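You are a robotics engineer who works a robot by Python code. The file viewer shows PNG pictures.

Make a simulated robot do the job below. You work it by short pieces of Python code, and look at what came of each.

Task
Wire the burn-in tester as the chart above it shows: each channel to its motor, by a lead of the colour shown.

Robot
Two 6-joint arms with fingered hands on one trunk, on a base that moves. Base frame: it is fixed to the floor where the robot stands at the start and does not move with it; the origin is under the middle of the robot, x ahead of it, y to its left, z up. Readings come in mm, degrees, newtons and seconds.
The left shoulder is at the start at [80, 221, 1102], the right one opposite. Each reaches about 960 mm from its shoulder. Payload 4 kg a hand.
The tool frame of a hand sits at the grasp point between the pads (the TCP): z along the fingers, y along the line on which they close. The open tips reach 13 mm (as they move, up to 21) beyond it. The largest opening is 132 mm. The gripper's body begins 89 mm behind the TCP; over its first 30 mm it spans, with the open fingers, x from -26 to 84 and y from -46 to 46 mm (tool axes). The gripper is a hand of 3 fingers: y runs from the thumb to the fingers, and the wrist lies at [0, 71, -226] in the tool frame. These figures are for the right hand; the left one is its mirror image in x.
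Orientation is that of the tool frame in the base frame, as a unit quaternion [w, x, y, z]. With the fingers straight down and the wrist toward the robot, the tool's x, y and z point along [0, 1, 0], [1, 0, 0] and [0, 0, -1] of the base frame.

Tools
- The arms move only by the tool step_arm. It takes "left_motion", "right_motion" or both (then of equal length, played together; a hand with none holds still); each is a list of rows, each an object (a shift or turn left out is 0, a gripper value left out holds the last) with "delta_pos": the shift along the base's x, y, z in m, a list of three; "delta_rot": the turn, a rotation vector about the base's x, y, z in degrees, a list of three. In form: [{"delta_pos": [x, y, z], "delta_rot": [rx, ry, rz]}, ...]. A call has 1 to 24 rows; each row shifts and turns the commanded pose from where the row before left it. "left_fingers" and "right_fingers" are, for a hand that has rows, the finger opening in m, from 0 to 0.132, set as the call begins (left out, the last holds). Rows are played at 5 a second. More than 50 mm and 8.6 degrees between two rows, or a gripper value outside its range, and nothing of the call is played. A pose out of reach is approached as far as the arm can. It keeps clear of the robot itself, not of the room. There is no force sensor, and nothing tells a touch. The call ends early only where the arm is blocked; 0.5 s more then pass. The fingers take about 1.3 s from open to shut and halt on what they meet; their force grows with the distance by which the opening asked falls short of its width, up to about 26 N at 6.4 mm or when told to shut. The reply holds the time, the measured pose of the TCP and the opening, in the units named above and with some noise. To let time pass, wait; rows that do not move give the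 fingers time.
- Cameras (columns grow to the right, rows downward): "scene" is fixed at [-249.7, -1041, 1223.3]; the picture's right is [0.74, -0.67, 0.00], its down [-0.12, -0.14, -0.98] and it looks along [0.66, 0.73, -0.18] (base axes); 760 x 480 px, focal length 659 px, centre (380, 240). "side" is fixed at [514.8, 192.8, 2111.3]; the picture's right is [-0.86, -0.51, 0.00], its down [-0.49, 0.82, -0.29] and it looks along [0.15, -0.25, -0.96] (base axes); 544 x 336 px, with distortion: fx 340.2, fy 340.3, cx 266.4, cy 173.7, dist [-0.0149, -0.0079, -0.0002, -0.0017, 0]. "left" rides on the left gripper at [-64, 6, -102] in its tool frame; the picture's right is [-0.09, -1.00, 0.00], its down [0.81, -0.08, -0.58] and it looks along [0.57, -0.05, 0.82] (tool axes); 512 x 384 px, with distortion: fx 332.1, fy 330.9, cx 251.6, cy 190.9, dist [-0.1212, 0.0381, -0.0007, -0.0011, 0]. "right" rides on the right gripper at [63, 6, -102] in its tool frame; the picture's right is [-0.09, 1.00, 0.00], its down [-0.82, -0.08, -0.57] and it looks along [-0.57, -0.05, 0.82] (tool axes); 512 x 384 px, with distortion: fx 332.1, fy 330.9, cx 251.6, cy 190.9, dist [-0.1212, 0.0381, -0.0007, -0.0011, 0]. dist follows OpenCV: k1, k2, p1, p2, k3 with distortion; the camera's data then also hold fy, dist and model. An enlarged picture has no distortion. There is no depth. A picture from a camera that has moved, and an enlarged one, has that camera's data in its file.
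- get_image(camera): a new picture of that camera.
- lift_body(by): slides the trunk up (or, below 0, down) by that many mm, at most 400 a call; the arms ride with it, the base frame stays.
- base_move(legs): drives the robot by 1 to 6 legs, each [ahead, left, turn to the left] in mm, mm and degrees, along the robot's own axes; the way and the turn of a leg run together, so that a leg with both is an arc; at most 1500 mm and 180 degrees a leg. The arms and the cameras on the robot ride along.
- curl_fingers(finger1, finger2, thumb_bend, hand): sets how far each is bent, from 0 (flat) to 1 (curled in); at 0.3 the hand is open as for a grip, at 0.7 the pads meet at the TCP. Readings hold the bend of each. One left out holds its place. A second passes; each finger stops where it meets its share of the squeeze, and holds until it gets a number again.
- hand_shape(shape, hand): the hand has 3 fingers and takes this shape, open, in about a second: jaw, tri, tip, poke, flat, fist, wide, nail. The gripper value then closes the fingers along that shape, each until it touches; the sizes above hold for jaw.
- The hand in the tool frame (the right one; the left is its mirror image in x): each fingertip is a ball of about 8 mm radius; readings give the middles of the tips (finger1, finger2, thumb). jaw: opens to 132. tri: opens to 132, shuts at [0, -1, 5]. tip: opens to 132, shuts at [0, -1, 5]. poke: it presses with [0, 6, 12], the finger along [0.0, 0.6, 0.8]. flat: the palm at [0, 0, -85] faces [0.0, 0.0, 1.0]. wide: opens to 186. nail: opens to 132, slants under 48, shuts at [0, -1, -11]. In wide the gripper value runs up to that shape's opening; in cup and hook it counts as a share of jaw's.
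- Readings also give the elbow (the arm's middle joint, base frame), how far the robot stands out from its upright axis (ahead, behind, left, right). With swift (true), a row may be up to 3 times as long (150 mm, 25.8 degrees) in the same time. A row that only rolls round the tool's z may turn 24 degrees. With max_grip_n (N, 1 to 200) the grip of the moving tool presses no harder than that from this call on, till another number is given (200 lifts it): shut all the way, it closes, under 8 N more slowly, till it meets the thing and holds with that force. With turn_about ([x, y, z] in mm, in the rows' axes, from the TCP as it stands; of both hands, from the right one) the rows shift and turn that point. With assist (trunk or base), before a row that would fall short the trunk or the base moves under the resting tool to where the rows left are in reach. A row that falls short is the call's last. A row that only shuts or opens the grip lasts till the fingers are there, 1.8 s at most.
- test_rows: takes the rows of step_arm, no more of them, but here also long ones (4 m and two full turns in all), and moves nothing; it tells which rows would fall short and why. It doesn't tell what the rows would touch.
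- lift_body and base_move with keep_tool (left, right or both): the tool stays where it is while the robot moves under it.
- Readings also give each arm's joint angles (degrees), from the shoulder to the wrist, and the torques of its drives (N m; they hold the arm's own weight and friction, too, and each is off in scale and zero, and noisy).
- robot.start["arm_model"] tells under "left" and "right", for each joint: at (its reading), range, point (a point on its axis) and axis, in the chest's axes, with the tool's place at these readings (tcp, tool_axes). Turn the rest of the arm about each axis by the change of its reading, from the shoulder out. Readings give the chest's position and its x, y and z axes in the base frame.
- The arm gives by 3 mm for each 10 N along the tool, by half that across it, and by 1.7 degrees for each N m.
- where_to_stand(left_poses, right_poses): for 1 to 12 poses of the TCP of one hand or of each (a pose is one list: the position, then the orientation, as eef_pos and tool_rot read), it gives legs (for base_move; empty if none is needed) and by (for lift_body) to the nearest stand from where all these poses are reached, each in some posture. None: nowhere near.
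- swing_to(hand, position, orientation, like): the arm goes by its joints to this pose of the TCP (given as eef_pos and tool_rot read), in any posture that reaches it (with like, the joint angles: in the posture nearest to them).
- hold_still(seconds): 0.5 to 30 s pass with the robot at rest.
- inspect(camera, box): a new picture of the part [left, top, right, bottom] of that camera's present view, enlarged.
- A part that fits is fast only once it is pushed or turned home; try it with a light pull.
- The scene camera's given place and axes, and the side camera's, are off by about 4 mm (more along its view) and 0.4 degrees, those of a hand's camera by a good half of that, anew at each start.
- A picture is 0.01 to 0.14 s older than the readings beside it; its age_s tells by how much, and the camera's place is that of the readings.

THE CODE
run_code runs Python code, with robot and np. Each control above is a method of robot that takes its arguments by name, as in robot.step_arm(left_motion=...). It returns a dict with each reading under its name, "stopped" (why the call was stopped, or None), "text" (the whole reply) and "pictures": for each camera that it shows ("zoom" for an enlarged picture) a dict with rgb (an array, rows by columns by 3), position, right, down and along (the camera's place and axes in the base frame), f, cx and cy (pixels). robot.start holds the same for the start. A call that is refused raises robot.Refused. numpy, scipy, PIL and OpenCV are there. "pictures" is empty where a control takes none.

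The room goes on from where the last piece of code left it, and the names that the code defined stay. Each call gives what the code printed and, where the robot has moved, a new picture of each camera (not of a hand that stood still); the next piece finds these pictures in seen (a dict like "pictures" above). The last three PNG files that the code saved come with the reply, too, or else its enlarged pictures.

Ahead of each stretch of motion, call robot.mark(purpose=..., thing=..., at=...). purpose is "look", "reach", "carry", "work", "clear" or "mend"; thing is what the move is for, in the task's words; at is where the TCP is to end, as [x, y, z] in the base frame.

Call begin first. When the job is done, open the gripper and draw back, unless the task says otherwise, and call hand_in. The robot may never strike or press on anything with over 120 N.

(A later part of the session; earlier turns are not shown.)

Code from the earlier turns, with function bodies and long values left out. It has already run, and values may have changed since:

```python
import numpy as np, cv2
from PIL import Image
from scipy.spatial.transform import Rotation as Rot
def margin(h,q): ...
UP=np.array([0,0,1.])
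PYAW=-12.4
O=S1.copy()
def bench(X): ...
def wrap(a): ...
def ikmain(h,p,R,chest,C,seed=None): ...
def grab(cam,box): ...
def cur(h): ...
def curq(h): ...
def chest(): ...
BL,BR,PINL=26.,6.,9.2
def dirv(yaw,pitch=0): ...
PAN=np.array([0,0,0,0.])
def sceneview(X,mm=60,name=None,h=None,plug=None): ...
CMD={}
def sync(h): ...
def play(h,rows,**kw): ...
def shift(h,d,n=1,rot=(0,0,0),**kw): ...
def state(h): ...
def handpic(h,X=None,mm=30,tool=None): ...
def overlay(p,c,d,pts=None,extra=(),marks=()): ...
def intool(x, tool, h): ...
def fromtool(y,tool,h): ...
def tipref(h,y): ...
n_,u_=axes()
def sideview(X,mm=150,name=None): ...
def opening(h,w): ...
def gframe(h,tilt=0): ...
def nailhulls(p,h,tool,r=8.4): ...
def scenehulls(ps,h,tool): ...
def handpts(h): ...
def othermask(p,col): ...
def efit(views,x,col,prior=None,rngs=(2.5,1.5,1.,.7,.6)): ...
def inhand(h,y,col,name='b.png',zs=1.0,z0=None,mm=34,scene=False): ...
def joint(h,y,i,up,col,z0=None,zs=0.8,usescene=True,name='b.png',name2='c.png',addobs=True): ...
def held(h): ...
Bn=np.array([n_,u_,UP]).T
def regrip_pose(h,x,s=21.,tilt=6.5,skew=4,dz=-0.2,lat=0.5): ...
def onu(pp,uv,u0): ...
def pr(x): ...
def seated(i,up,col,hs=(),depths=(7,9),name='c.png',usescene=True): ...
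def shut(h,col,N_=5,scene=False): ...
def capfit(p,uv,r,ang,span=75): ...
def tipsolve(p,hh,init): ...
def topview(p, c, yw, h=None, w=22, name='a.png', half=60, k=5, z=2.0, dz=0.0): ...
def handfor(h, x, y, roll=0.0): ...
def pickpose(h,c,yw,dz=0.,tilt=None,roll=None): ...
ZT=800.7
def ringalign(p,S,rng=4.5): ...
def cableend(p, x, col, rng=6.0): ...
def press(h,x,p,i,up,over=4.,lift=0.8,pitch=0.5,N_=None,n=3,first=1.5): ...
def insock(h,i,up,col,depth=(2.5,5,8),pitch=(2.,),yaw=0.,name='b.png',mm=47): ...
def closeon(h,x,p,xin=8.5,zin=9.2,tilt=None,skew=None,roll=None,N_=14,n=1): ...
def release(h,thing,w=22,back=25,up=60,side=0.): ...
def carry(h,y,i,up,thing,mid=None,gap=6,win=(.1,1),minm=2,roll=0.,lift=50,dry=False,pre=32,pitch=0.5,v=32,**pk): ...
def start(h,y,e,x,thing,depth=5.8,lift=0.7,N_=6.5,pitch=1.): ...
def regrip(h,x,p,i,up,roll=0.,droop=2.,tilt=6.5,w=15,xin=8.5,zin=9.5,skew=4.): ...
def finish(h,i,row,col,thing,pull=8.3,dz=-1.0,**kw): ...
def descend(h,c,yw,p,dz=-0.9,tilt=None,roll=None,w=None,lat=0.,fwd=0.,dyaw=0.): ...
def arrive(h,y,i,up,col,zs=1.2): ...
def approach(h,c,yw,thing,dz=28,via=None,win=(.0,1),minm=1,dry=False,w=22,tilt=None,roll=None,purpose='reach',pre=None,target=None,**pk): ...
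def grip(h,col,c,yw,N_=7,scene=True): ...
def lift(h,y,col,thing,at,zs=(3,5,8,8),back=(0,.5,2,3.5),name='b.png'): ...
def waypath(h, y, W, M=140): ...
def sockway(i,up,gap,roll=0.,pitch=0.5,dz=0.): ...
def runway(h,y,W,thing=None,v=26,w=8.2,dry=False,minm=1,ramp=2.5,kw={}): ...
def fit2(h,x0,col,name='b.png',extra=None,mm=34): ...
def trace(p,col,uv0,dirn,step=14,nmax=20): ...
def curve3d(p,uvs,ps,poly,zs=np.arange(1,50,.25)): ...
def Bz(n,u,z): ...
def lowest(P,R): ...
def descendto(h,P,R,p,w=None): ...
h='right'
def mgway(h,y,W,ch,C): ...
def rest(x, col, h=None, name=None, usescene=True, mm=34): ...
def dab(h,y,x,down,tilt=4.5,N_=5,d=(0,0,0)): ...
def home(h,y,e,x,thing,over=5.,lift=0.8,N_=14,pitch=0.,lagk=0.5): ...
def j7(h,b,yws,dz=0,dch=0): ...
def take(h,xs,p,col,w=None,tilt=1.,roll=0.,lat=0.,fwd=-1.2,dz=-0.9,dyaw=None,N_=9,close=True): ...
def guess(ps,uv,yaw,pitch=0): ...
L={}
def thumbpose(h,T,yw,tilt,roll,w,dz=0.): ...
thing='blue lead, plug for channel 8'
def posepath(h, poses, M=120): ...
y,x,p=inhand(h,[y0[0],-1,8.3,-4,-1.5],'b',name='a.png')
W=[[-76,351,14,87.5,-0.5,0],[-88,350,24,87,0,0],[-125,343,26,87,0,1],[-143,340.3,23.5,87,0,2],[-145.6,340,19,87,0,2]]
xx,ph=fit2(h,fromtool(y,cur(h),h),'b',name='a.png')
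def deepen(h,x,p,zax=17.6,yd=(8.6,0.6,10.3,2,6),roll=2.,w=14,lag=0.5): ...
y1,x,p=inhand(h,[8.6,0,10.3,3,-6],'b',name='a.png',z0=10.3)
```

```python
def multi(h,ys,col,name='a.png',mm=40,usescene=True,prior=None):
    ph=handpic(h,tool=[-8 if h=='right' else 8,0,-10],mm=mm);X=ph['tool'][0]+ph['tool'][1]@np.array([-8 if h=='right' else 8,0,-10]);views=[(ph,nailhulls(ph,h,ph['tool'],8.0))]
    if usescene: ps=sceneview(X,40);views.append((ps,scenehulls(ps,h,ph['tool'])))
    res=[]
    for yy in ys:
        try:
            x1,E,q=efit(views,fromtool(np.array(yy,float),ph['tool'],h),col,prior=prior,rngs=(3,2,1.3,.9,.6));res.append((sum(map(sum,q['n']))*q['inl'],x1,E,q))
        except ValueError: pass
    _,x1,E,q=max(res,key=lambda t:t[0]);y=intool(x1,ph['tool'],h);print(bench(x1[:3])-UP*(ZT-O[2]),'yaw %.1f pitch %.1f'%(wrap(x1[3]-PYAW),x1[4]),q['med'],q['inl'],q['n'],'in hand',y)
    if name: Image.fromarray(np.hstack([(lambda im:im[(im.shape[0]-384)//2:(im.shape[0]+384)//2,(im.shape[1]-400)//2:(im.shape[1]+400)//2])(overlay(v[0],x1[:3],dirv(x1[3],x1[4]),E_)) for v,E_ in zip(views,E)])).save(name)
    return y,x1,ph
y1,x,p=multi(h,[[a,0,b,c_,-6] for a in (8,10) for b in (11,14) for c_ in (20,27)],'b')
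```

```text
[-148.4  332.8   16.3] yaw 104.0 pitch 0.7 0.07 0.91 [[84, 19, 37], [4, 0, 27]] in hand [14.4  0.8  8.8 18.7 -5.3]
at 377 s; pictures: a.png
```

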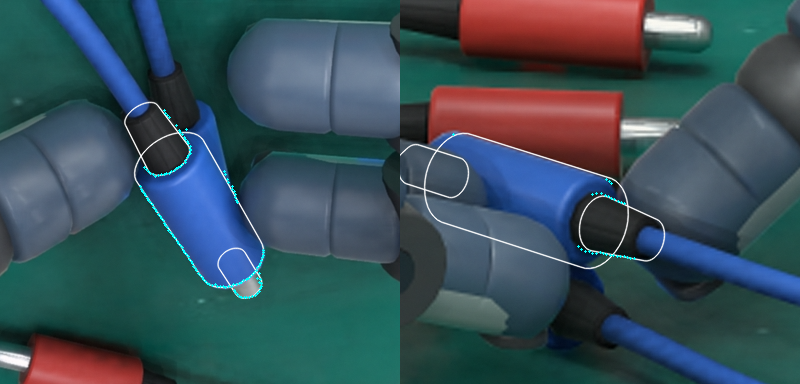

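```python
G=p['tool'][1]@gframe(h)[0];d=G@np.array([5.4,0.5,0]);d[2]=0
play(h,[{'delta_pos':[0,0,0]},{'delta_pos':list(d/1000)}],**opening(h,18));state(h)
y1,x,p=multi(h,[[a,0,10,c_,-6] for a in (8,10,13) for c_ in (18,25,32)],'b',prior=lambda x:[(x[2]-ZT-17.4)/0.3])
```

```text
t 377.6 tcp [-151.3  341.7    5.1] meas-cmd [-1.4  0.3 -0.9] [ 0.2  0.3 -0. ] w 17.6 tips [[11.8, 16.4, -11.2], [-11.3, 17.5, -10.7], [-0.4, -18.2, -12.8]] tq [0.9 7.9 8.2 0.  0.4 0. ]
[-149.9  333.    17. ] yaw 111.3 pitch -1.6 0.05 0.88 [[99, 19, 42], [2, 0, 19]] in hand [10.4  0.6 11.6 26.2 -7.6]
at 378 s; pictures: scene, right, side, a.png
```

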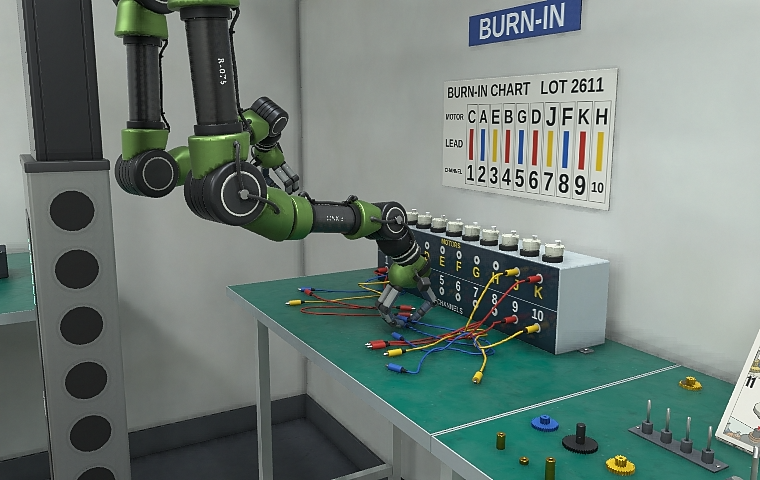

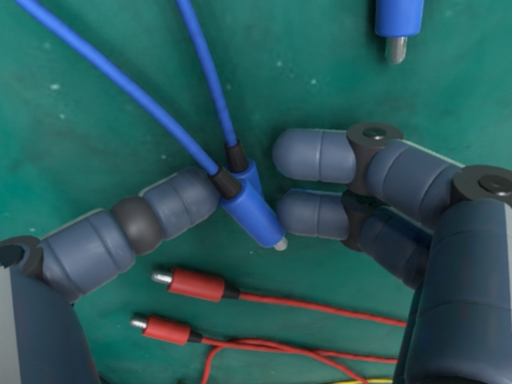

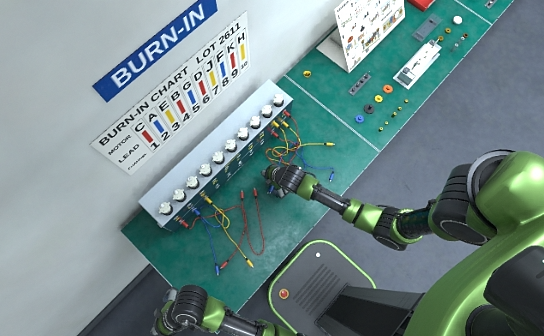

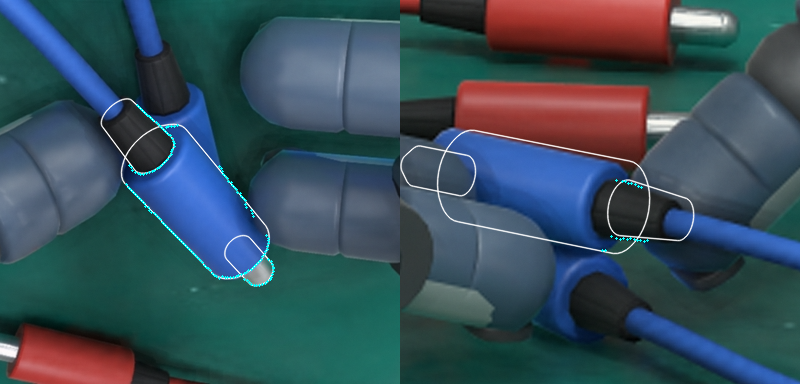

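```python
print(curq(h))
x2=x.copy();x2[2]=ZT+17.6;Pt,Rt=p['tool']
P,R=handfor(h,x2,[7.0,0.0,10.4,22,-6.5],2.);q=ikmain(h,P,R,*chest(),seed=curq(h));print(q,margin(h,q))
rot=Rot.from_matrix(R@Rt.T).as_rotvec(degrees=True);d=P-Pt;print(d@Bn,rot,P[2]-ZT,CMD[h][0][2]-ZT)
```

```text
[ -12.4   -3.6   86.4   -8.8  -44.9 -156.5]
[ -13.    -2.1   85.5   -7.1  -47.5 -161.9] 10.113198029597726
[-0.2 -2.8  2.4] [-1.5  2.3  4.1] 6.786309849831127 5.979008768075346
at 378 s; pictures: none, as the robot has not moved
```

```python
d[2]=1.7
shift(h,d,1,rot);state(h)
y1,x,p=multi(h,[[a,0,10,c_,-6] for a in (6,8,10) for c_ in (18,25,32)],'b',prior=lambda x:[(x[2]-ZT-17.4)/0.3])
```

```text
t 378.6 tcp [-150.7  338.1    7.6] meas-cmd [-0.6 -0.5 -0.1] [0.1 0.4 0.1] w 17.6 tips [[11.8, 16.4, -11.2], [-11.3, 17.5, -10.7], [-0.4, -18.2, -12.8]] tq [ 2.1  8.5  8.2  0.2  0.2 -0. ]
[-151.1  328.9   16.9] yaw 114.7 pitch -1.8 0.11 0.84 [[94, 20, 56], [18, 0, 34]] in hand [10.7  0.7  8.2 25.2 -6.7]
at 379 s; pictures: scene, right, side, a.png
```

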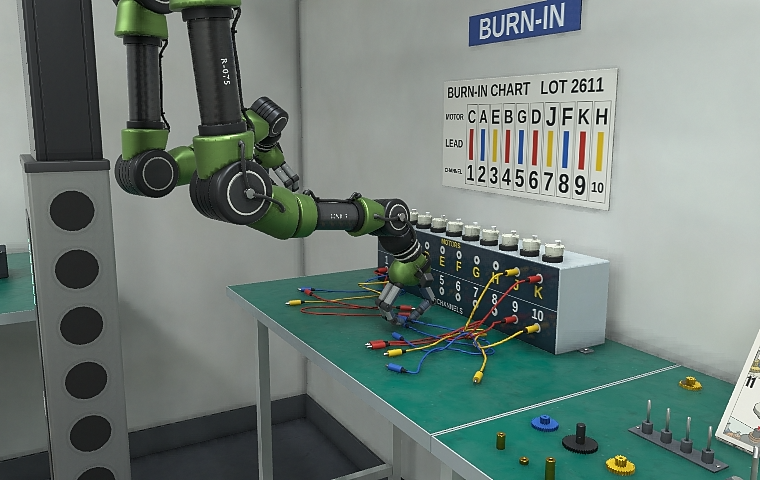

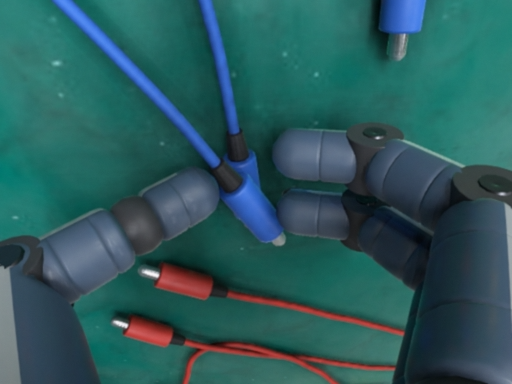

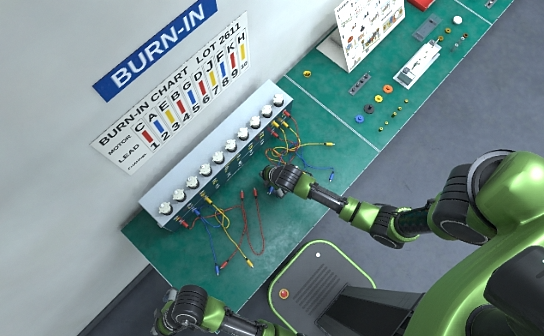

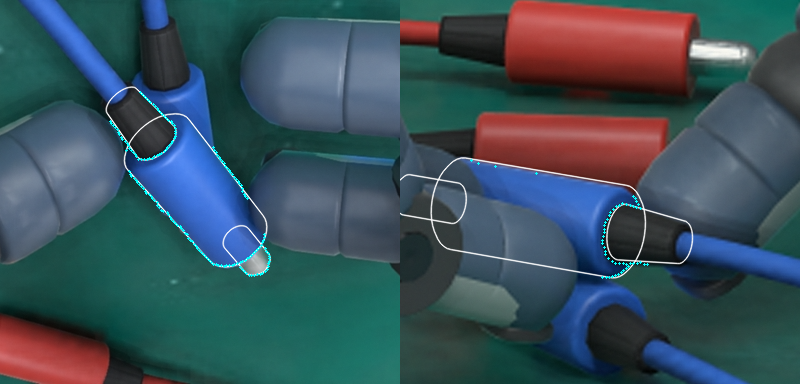

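```python
shift(h,-1.2*UP,1);shift(h,[0,0,0],1,max_grip_n=6,**opening(h,0));state(h)
y1,x,p=multi(h,[[a,-1,10,c_,-6] for a in (8,10.5,13.5) for c_ in (-4,3,10)],'b',prior=lambda x:[(x[2]-ZT-17.4)/0.5])
```

```text
t 380.5 tcp [-149.5  336.     5.8] meas-cmd [ 0.6 -2.6 -0.7] [0.2 0.4 0.2] w 8.1 tips [[12.4, 8.1, -10.4], [-12.1, 13.3, -9.4], [0.7, -15.8, -11.4]] tq [ 1.4  8.1  8.6  0.   0.3 -0. ]
[-149.4  331.6   17.2] yaw 106.0 pitch -1.8 0.05 0.89 [[81, 19, 32], [5, 0, 3]] in hand [ 7.4 -0.5 11.1 16.4 -6.5]
at 381 s; pictures: scene, right, side, a.png
```

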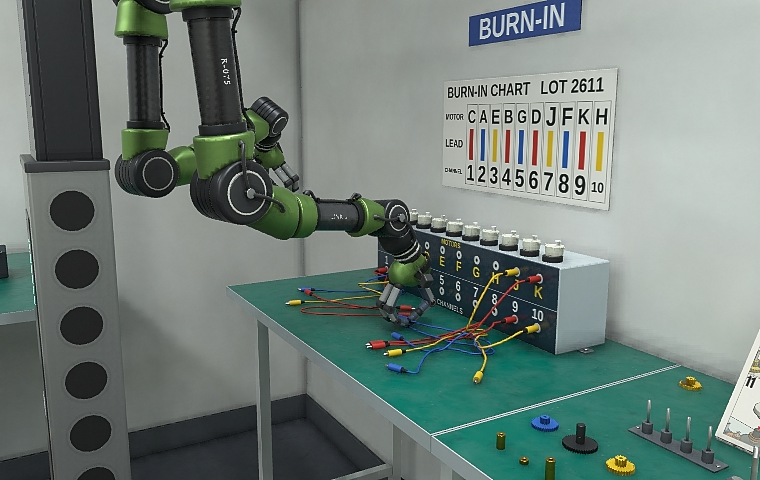

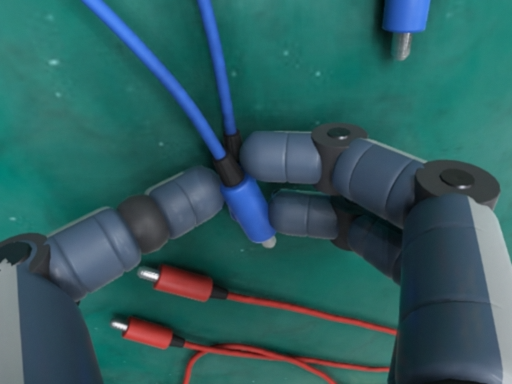

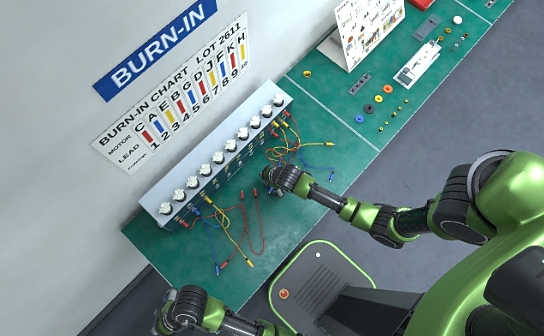

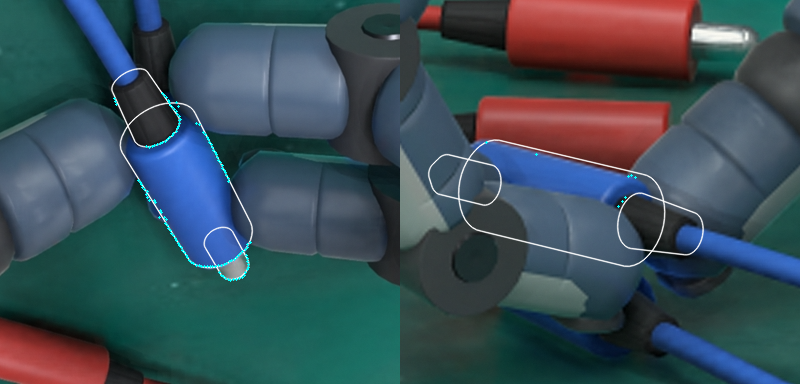

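```python
shift(h,[0,0,0],1,max_grip_n=13,**opening(h,0));state(h)
y1,x,p=multi(h,[[a,-1,10,c_,-6] for a in (7,9) for c_ in (-4,5,15)],'b',prior=lambda x:[(x[2]-ZT-17.4)/0.5])
```

```text
t 381.3 tcp [-149.5  336.     5.7] meas-cmd [ 0.6 -2.6 -0.8] [0.2 0.4 0.2] w 6.2 tips [[11.7, 6.4, -11.6], [-12.4, 10.2, -10.6], [-0.4, -13.1, -12.9]] tq [ 1.3  8.1  8.3  0.1  0.3 -0. ]
[-149.1  330.3   17.4] yaw 95.5 pitch -5.4 0.06 0.94 [[63, 15, 23], [8, 0, 0]] in hand [ 8.8 -0.8 11.3  5.6 -9.5]
at 381 s; pictures: scene, side, a.png
```

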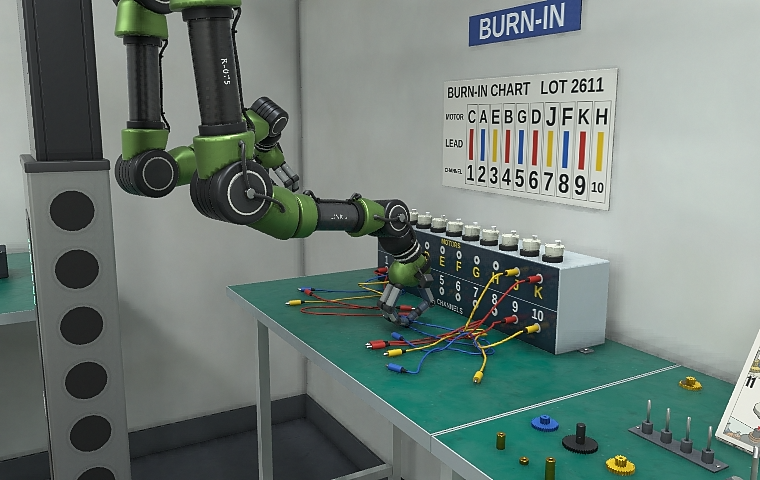

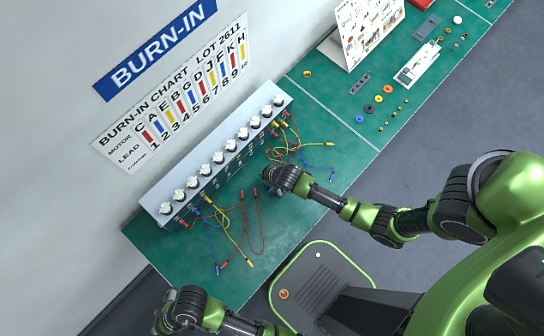

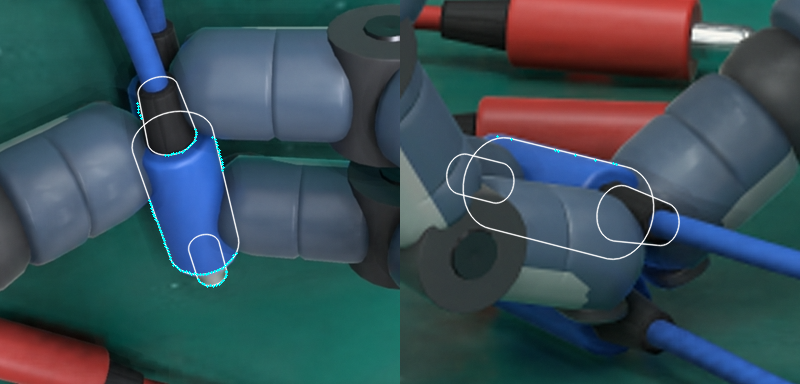

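```python
y=np.array([8.8,-0.8,11.,5.6,-9.5]);thing='blue lead, plug for channel 8'
s=sockway(8,0,6);s[1]+=1
W=[[-148,332,30,94,-4,0],[-122,368,52,60,-1,0],[-80,405,50,24,0.5,0],[-52,432,42,4,0.5,0],s]
runway(h,y,W,dry=True)
runway(h,y,W,thing=thing,v=24,ramp=2)
y,e,p,x=arrive(h,y,8,0,'b');sceneview(Bz(-130,460,35),170,'c.png');
```

```text
margins [ 94.9  61.   55.1 123.5  31.7  13.3] |J6|min 45.0 elbow z 1112.0 hand low 41 panel 15 q end [ -7.7  20.6  58.5 -40.5 -82.6 -66.4]
16 rows; J6 [-47.0, -46.0, -49.0, -55.0, -61.0, -67.0, -72.0, -77.0, -82.0, -83.0, -83.0] J4 [85.0, 90.0, 92.0, 91.0, 89.0, 86.0, 82.0, 77.0, 71.0, 65.0, 58.0] J7 [-161.0, -159.0, -144.0, -127.0, -114.0, -102.0, -92.0, -83.0, -75.0, -69.0, -66.0]
margins [ 94.9  61.   55.1 123.5  31.7  13.3] |J6|min 45.0 elbow z 1112.0 hand low 41 panel 15 q end [ -7.7  20.6  58.5 -40.5 -82.6 -66.4]
t 385.1 tcp [-32.7 437.   25.6] meas-cmd [ 0.6 -1.  -0.9] [ 0.3 -0.3 -0. ] w 5.1 tips [[11.8, 7.1, -10.3], [-12.4, 10.2, -10.6], [-0.1, -11.2, -13.6]] tq [ 2.2 15.2  7.9 -0.5 -0.2  0.1]
held True
hole r 3.12 40 pose off [0.2 1.3 0.5] ring [9.14, 0.16, -0.18] 104 depth by ring 0.9
hand  in hand [ 9.8 -0.9 10.4  4.  -9.4] tip-socket [-5.4 -0.1 -1.2] yaw -1.4 pitch 0.7 0.1 0.91 [[60, 8, 18]]
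joint in hand [  9.   -0.8  11.2   4.1 -10.1] tip-socket [-6.3 -0.3 -0.7] yaw -1.4 pitch 0.0 0.06 0.91 [[59, 8, 17], [3, 0, 5]]
bias [-0.4 -2.  -1. ]
at 385 s; pictures: scene, right, side, b.png, c.png
```

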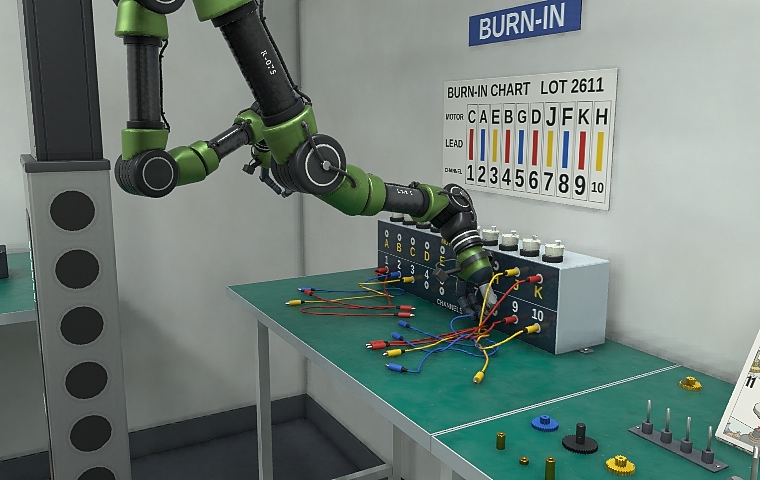

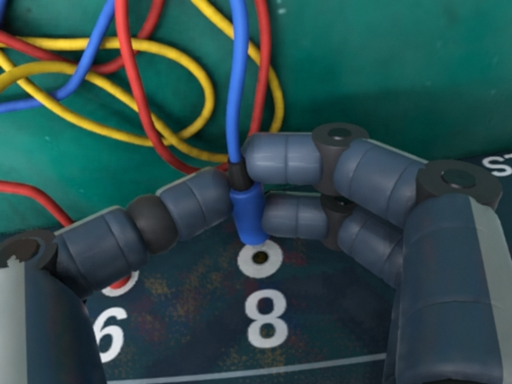

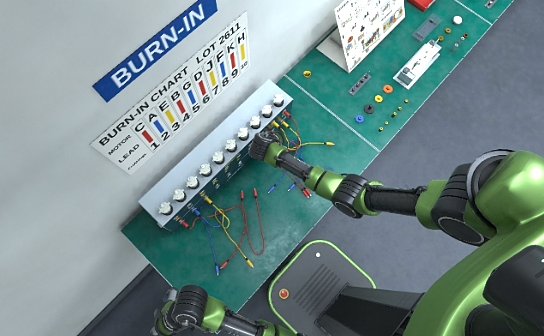

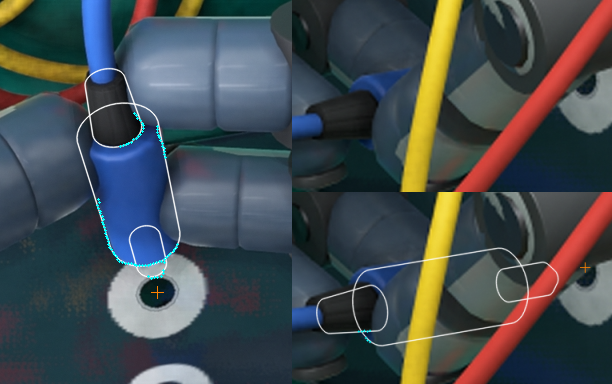

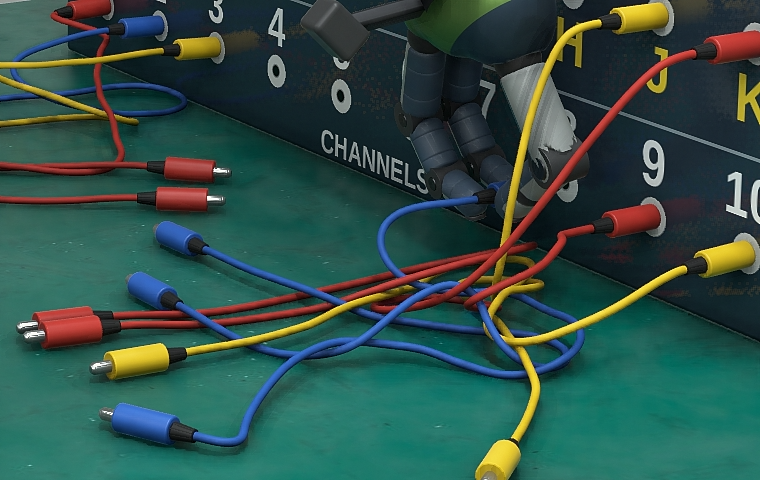

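```python
def home(h,y,e,x,thing,over=5.,lift=0.8,N_=14,pitch=0.,lagk=0.5,twist=0.):
    P,R=CMD[h];t=R@tipref(h,y);lag=(cur(h)[0]-P)@Bn;robot.mark(purpose='work',thing=thing,at=(P+(PINL-e[0])*n_).round().tolist())
    dy=-wrap(x[3]-PYAW-PAN[3]);dp=pitch-x[4];dy=dy if abs(dy)>1 else 0;dp=dp if abs(dp)>1.2 else 0
    Q=Rot.from_rotvec(UP*dy+u_*dp,degrees=True);a=max(0.,-e[0]-3.)
    d0=a*n_+(-e[1]+lagk*lag[1])*u_+(0.1-e[2]+lagk*lag[2])*UP+t-Q.apply(t);rest=(-e[0]-a+PINL+over+lag[0]*.5)*n_+lift*UP
    t2=R@gframe(h)[0]@np.array(y[:3]);dt=t2-Rot.from_rotvec(UP*twist,degrees=True).apply(t2)
    rows=[{'delta_pos':list(d0/1000),'delta_rot':list(Q.as_rotvec(degrees=True))}]+[{'delta_pos':list((rest*f+dt*g)/1000),'delta_rot':list(UP*twist*g)} for f,g in zip((.15,.2,.22,.23,.2),(0,0,.2,.5,.3))]
    play(h,rows,max_grip_n=N_);state(h)
home(h,y,e,x,'blue plug into channel 8',over=4.5,lift=0.4,twist=2.5)
x,e,p=insock(h,8,0,'b',depth=(7,9),pitch=(0,))
```

```text
t 386.9 tcp [-15.9 439.6  24.8] meas-cmd [-2.7  0.8 -2.5] [ 0.2 -0.5 -0.1] w 5.4 tips [[11.8, 7.1, -10.3], [-12.4, 10.2, -10.6], [0.2, -12.3, -13.4]] tq [ 1.8 20.3 10.4 -1.   1.2  0.6]
boot end [-36.5   1.4  -0.8] [0.5, 0.5] -> gap 1.2 yaw 2.1 pitch 1.3
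face-socket [-1.4 -0.2  0.1] yaw 2.4 pitch 1.8 in hand [ 6.  -0.4 13.2  4.  -8.6] axis over tips [5.6 1.6 0.7] 0.13 0.72 [[42, 0, 16]] ring 14 off [-0.3  1.5 -0.3]
at 387 s; pictures: scene, right, side, b.png
```

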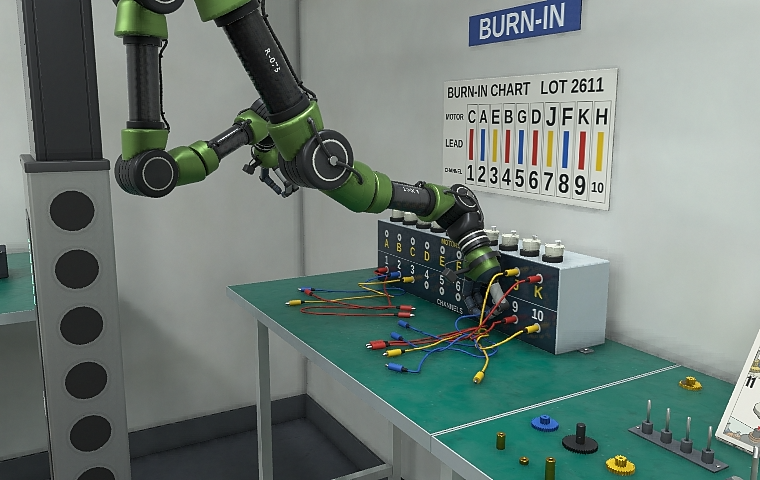

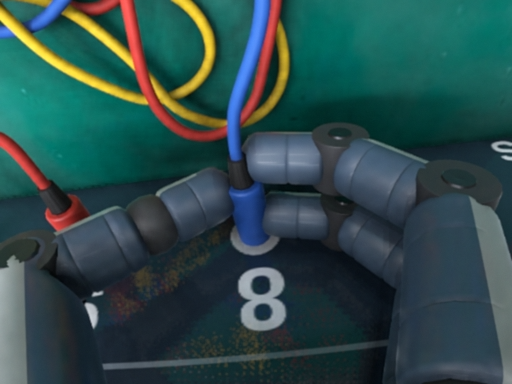

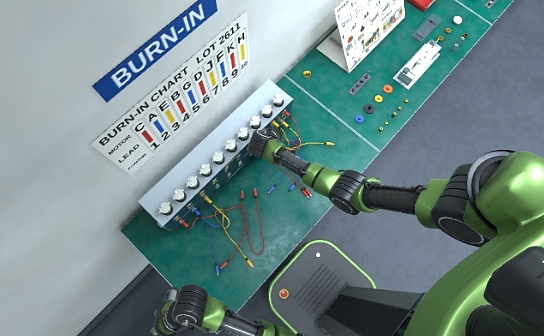

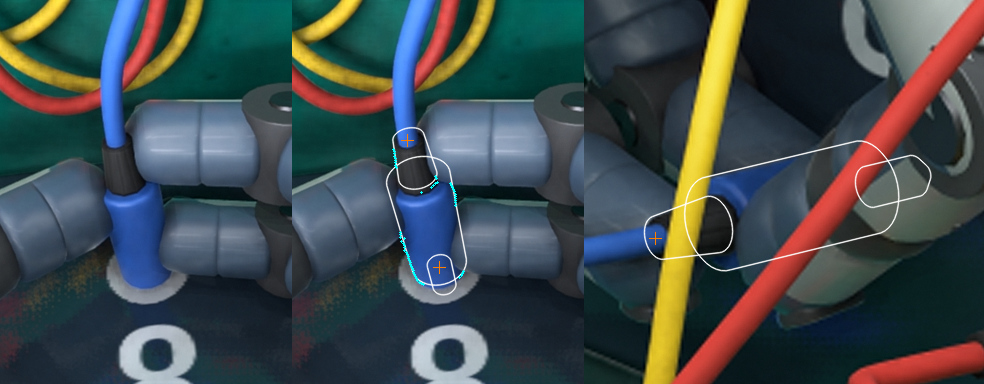

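```python
shift(h,3.2*n_-0.8*u_+1.5*UP,2);state(h)
x,e,p=insock(h,8,0,'b',depth=(8,9),pitch=(0,))
```

```text
t 387.8 tcp [-16.5 438.7  25.5] meas-cmd [-6.5  0.7 -3.3] [ 0.1 -0.2 -0.2] w 5.4 tips [[11.8, 7.1, -10.3], [-12.4, 10.2, -10.6], [0.2, -12.3, -13.4]] tq [ 1.4 24.2 12.7 -0.9  2.5  1.1]
boot end [-35.9   0.3   0.6] [0.3, 0.3] -> gap 0.6 yaw 0.4 pitch -0.9
face-socket [-0.7 -0.3  0.1] yaw 1.0 pitch -0.6 in hand [  5.9  -0.6  12.9   2.7 -10.7] axis over tips [5.9 1.1 0.7] 0.19 0.66 [[38, 0, 23]] ring 14 off [0.2 0.9 0.4]
at 388 s; pictures: scene, side, b.png
```

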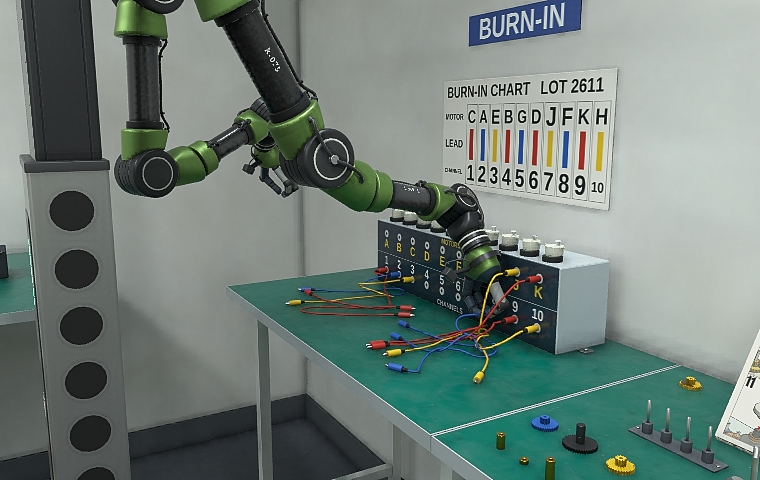

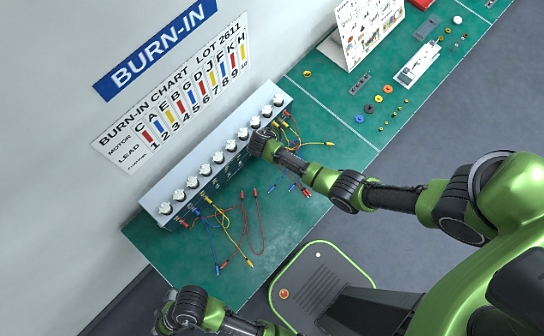

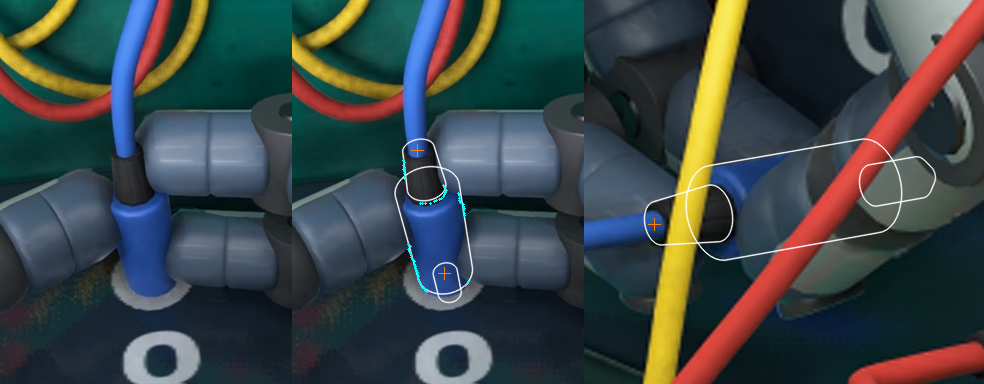

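```python
x,e,p=finish(h,8,0,'b','blue plug in channel 8',pull=8.0,dz=-1.8,back=32,up=48,side=-30,w=20)
seated(8,0,'b',[h]);ps=sceneview(Bz(-190,470,10),150,'a.png');pd=sideview(Bz(-170,480,5),170,'b.png')
```

```text
t 388.6 tcp [-17.  438.   26.1] meas-cmd [ 0.9 -0.  -0.9] [ 0.2 -0.5 -0.2] w 5.3 tips [[11.8, 7.1, -10.3], [-12.4, 10.2, -10.6], [0.2, -12.3, -13.4]] tq [ 0.1 15.5  8.1  0.  -0.1 -0.1]
boot end [-35.8  -0.2   0.6] [0.4, 0.4] -> gap 0.5 yaw -0.3 pitch -1.0
face-socket [-0.6 -0.4  0.1] yaw 0.3 pitch -0.6 in hand [  6.6  -0.6  13.1   2.  -11. ] axis over tips [6.4 1.3 1. ] 0.15 0.72 [[39, 0, 22]] ring 14 off [0.3 0.8 0.5]
t 390.0 tcp [-49.  407.9  72.8] meas-cmd [-0.1 -0.  -2.2] [ 0.1 -0.5 -0.1] w 20.8 tips [[12.2, 18.1, -11.4], [-12.2, 17.9, -11.5], [-0.2, -19.1, -11.9]] tq [ 1.2 13.6  8.5 -0.3 -0.2 -0.1]
8 0 b face-socket [-0.1 -0.2  0.4] yaw 0.7 pitch -1.5 0.05 0.97 [[0, 0, 10], [82, 0, 28]]
at 390 s; pictures: scene, right, side, c.png, a.png, b.png
```

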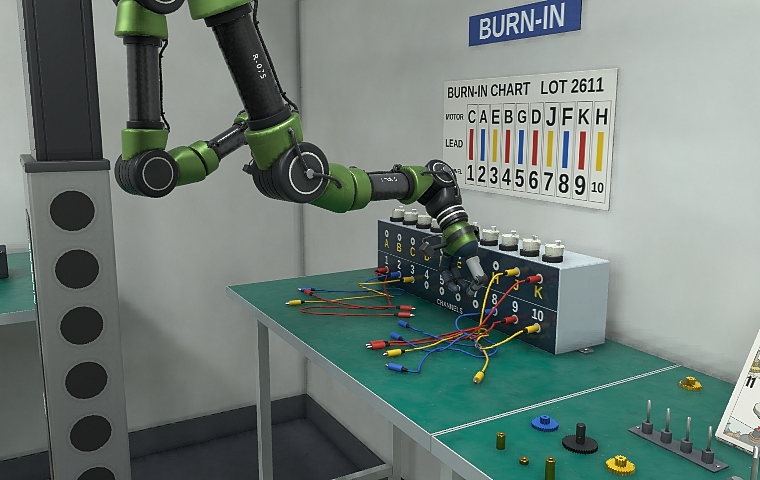

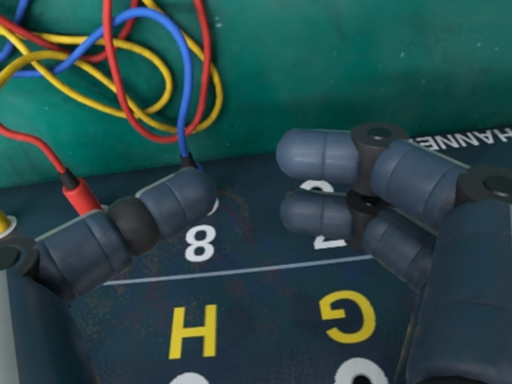

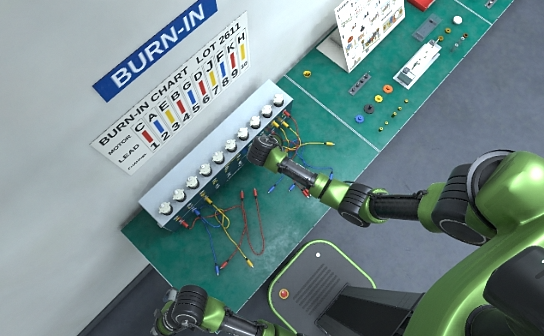

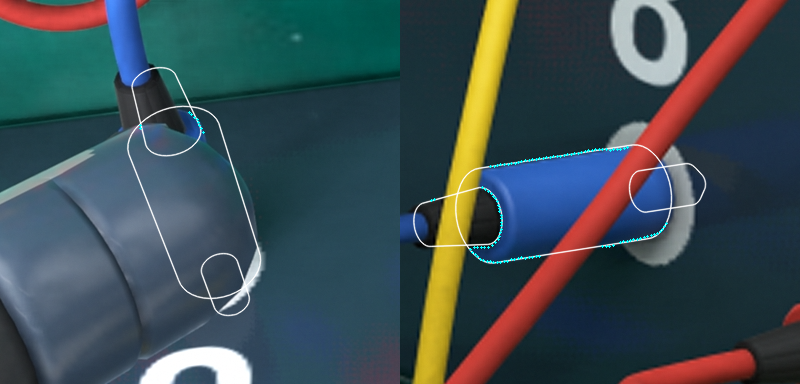

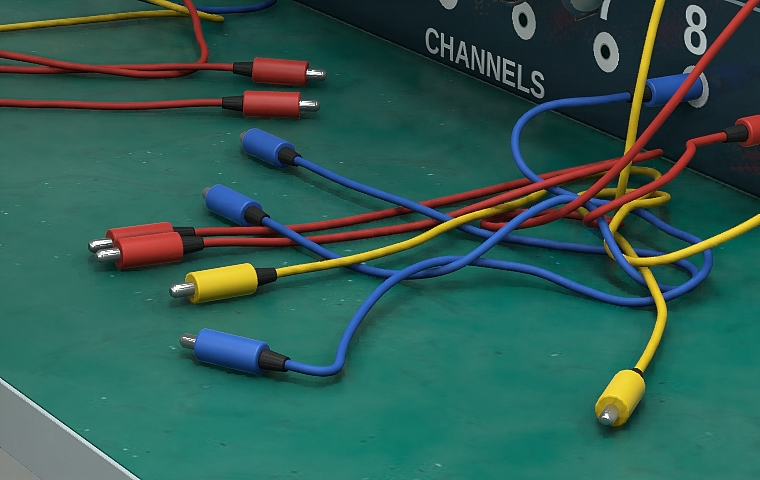

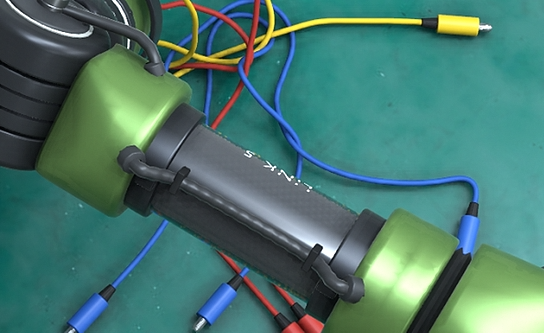

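```python
ps1=sceneview(Bz(-125,450,5),55,'a.png');ps2=sceneview(Bz(-225,430,5),60,'b.png')
for k,uv,yw_,col in [('y3',(222,283),175,'y'),('r6',(148,250),165,'r'),('r5',(140,238),165,'r'),('b3',(267,147),92,'b'),('b4',(233,205),80,'b'),('y5',(620,397),-145,'y')]:
    print(k,end=' ');L[k],_=rest(guess(ps,uv,yw_),col,None,None)
p=grab('right',[0,0,240,180]);Image.fromarray(p['rgb']).save('c.png')
```

```text
y3 [-256.3  469.3    6. ] yaw 176.7 pitch 0.3 0.07 0.98 [[149, 43, 21]] [0.3, 0.3, 0.14, 0.7, 0.34]
r6 [-263.4  424.7    6.1] yaw 173.3 pitch 0.7 0.12 0.8 [[95, 39, 14]] [0.36, 0.35, 0.16, 1.16, 0.5]
r5 [-259.6  411.5    6.1] yaw 173.3 pitch 0.7 0.04 0.97 [[72, 57, 12]] [0.33, 0.32, 0.15, 0.96, 0.38]
b3 [-151.2  335.     6.5] yaw 89.7 pitch -2.2 0.08 1.0 [[123, 10, 41]] [0.3, 0.31, 0.13, 0.32, 0.23]
b4 [-205.   394.     6.2] yaw 91.8 pitch -0.9 0.07 1.0 [[111, 13, 42]] [0.28, 0.3, 0.13, 0.32, 0.27]
y5 [-194.6  637.3    6.1] yaw -141.5 pitch 0.4 0.05 0.99 [[115, 51, 0]] [0.3, 0.23, 0.13, 0.21, 0.26]
at 390 s; pictures: a.png, b.png, c.png
```

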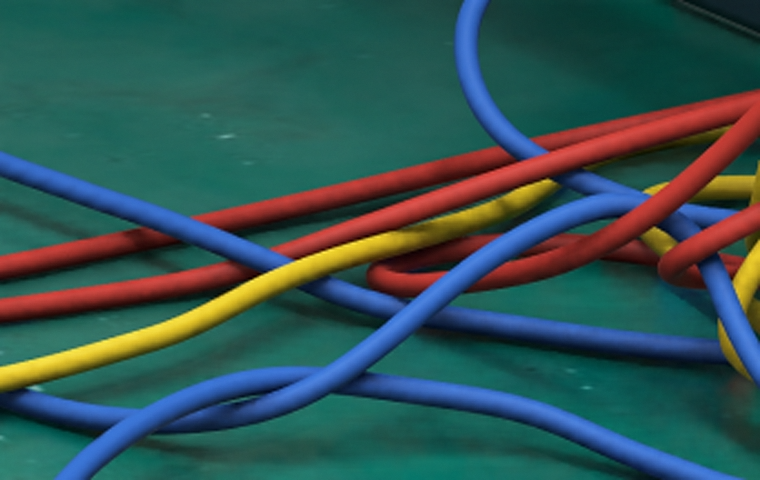

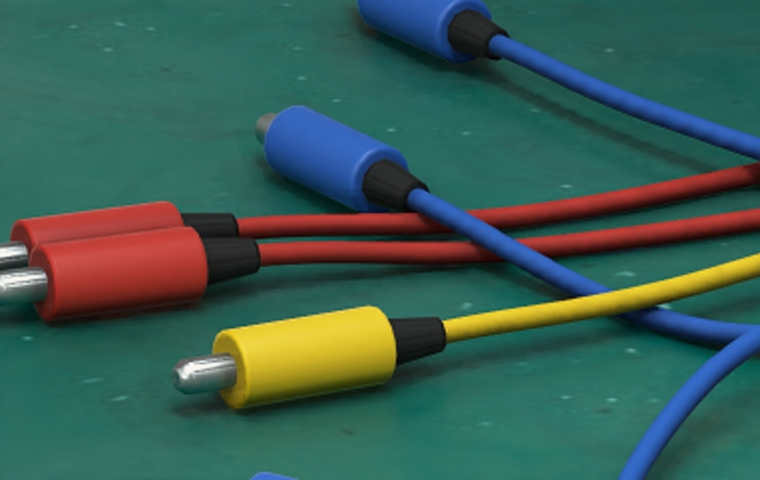

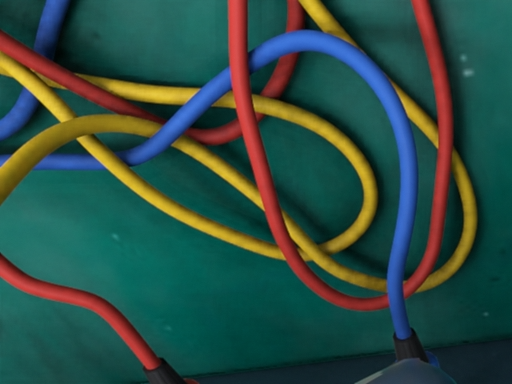

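```python
xs=L['y3'].copy();xs[:3]+=1.5*n_-1.5*u_;c,yw=xs[:3],xs[3];thing='yellow lead of motor J, plug for channel 7'
via=[Bz(-140,395,115),Bz(-245,460,100)]
approach(h,c,yw,thing,via=via,dry=True,win=(0.05,.97))
approach(h,c,yw,thing,via=via,win=(0.05,.97),w=20)
xs,p=rest(xs,'y',h,'b.png');topview(p['full'],xs[:3],xs[3],h,20,'a.png',k=4,z=5,half=70);
```

```text
margins [ 88.3  49.9  37.1 125.8  17.2  95.6] |J6|min 90.0 elbow z 1114.0 hand low 64 panel 31 q end [ 18.7  -7.2  93.1  38.2 -97.8  76.4]
[[-49.0, 408.0, 76.0], [-82.0, 406.0, 87.0], [-115.0, 410.0, 93.0], [-147.0, 418.0, 95.0], [-177.0, 430.0, 92.0], [-204.0, 443.0, 84.0], [-226.0, 455.0, 70.0], [-241.0, 464.0, 51.0], [-248.0, 469.0, 29.0]] 26
margins [ 88.3  49.9  37.1 125.8  17.2  95.6] |J6|min 90.0 elbow z 1114.0 hand low 64 panel 31 q end [ 18.7  -7.2  93.1  38.2 -97.8  76.4]
t 396.3 tcp [-247.6  466.8   29.4] meas-cmd [-0.1 -1.8  3.5] [ 0.  -0.1  0.1] w 20.8 tips [[12.2, 18.1, -11.4], [-12.2, 17.9, -11.5], [-0.2, -19.1, -11.9]] tq [ 2.2  5.6  7.3  0.5 -0.3 -0.1]
[-254.4  466.4    6.2] yaw 176.6 pitch -0.8 0.07 1.0 [[142, 25, 58]] [0.12, 0.05, 0.18, 0.17, 0.57]
[-256.3  469.2    6. ] yaw 176.4 pitch 0.1 0.08 0.98 [[150, 45, 20]] [0.3, 0.3, 0.15, 0.75, 0.36]
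at 396 s; pictures: scene, right, side, b.png, a.png
```

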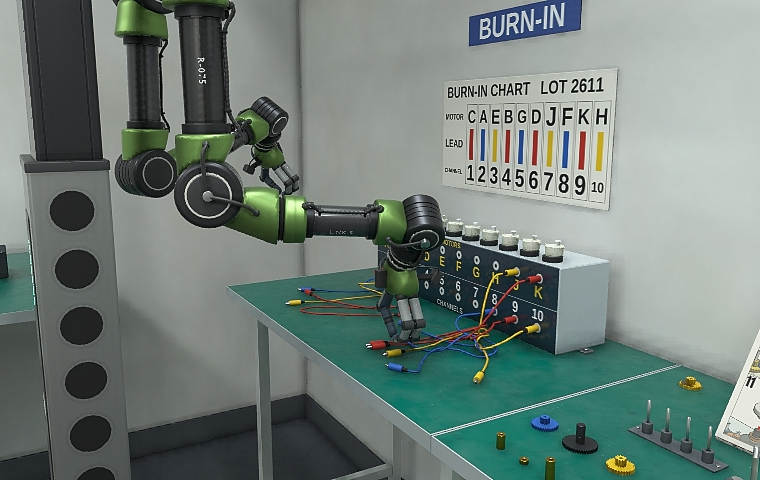

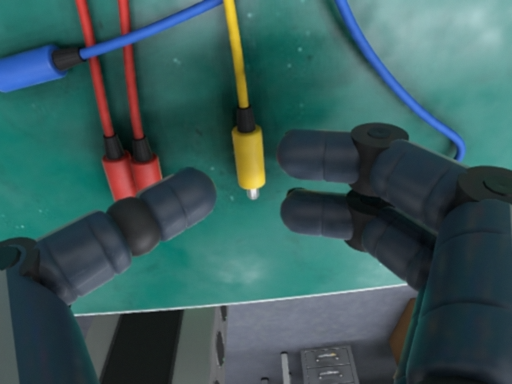

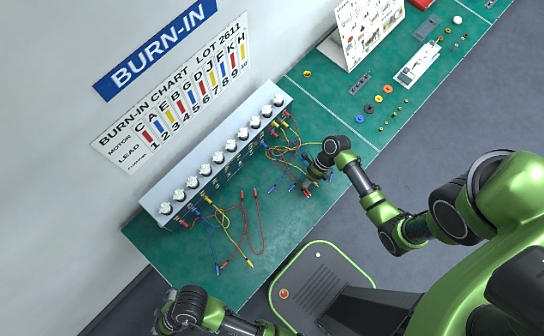

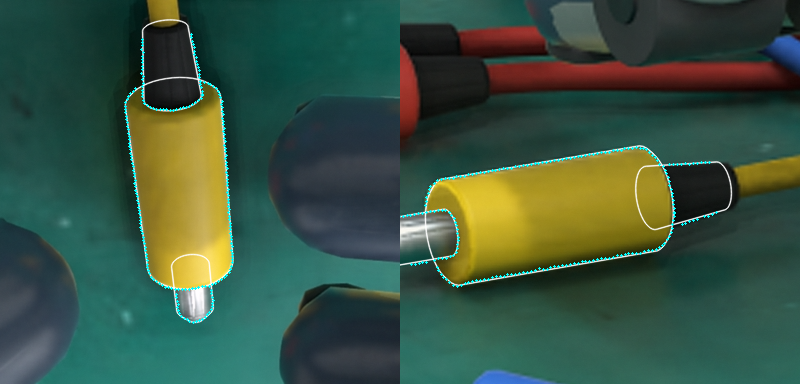

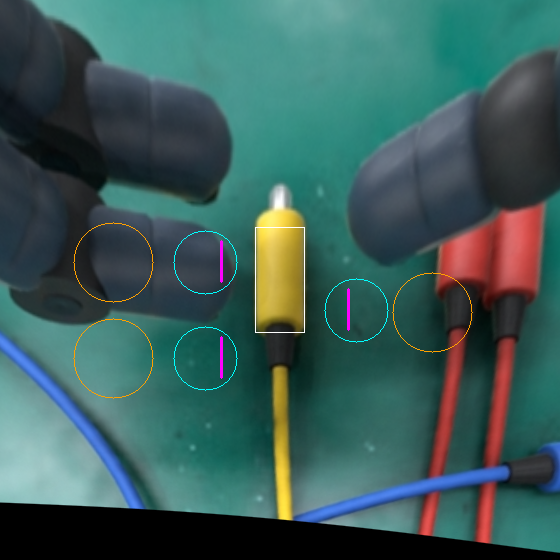

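```python
y,x,p=take(h,xs,p,'y',w=19,tilt=1.,roll=1.,dz=-0.6,fwd=-1.6,N_=7)
```

```text
margins [ 88.6  58.9  54.2 125.8  17.4  96. ] |J6|min 94.0 elbow z 1114.0 hand low 34 panel 156 q end [ 17.6  -6.   87.2  36.9 -93.9  72.5]
t 397.7 tcp [-246.4  466.8   -3.1] meas-cmd [-0.9 -0.3 -0.3] [-0.   0.2 -0.3] w 20.0 tips [[12.4, 16.8, -10.8], [-12.2, 17.9, -11.5], [-0.8, -18.5, -13.1]] tq [ 1.4  5.8  6.7  0.5 -0.  -0.1]
[-252.6  467.7    6.4] yaw 176.2 pitch -2.1 0.06 1.0 [[136, 16, 49]] [0.14, 0.06, 0.16, 0.19, 0.48]
before [ 6.5  0.5 10.  -2.2 -3.1]
t 398.9 tcp [-246.   467.    -3.5] meas-cmd [-0.4 -0.1 -0.7] [-0.1  0.2 -0.4] w 5.7 tips [[12.1, 9.9, -10.5], [-12.1, 10.3, -10.1], [-0.7, -12.4, -12.9]] tq [ 2.   4.5  6.5  0.4 -0.2 -0.1]
in hand [ 7.5 -1.2  9.8 -4.1 -2.7] {'med': 0.05, 'inl': 0.96, 'n': [[66, 17, 29]], 'sd': [0.43, 0.16, 0.53, 0.26, 0.62]} world [-253.1  466.3    5.7] pitch -1.7
at 399 s; pictures: scene, right, side, c.png, a.png
```

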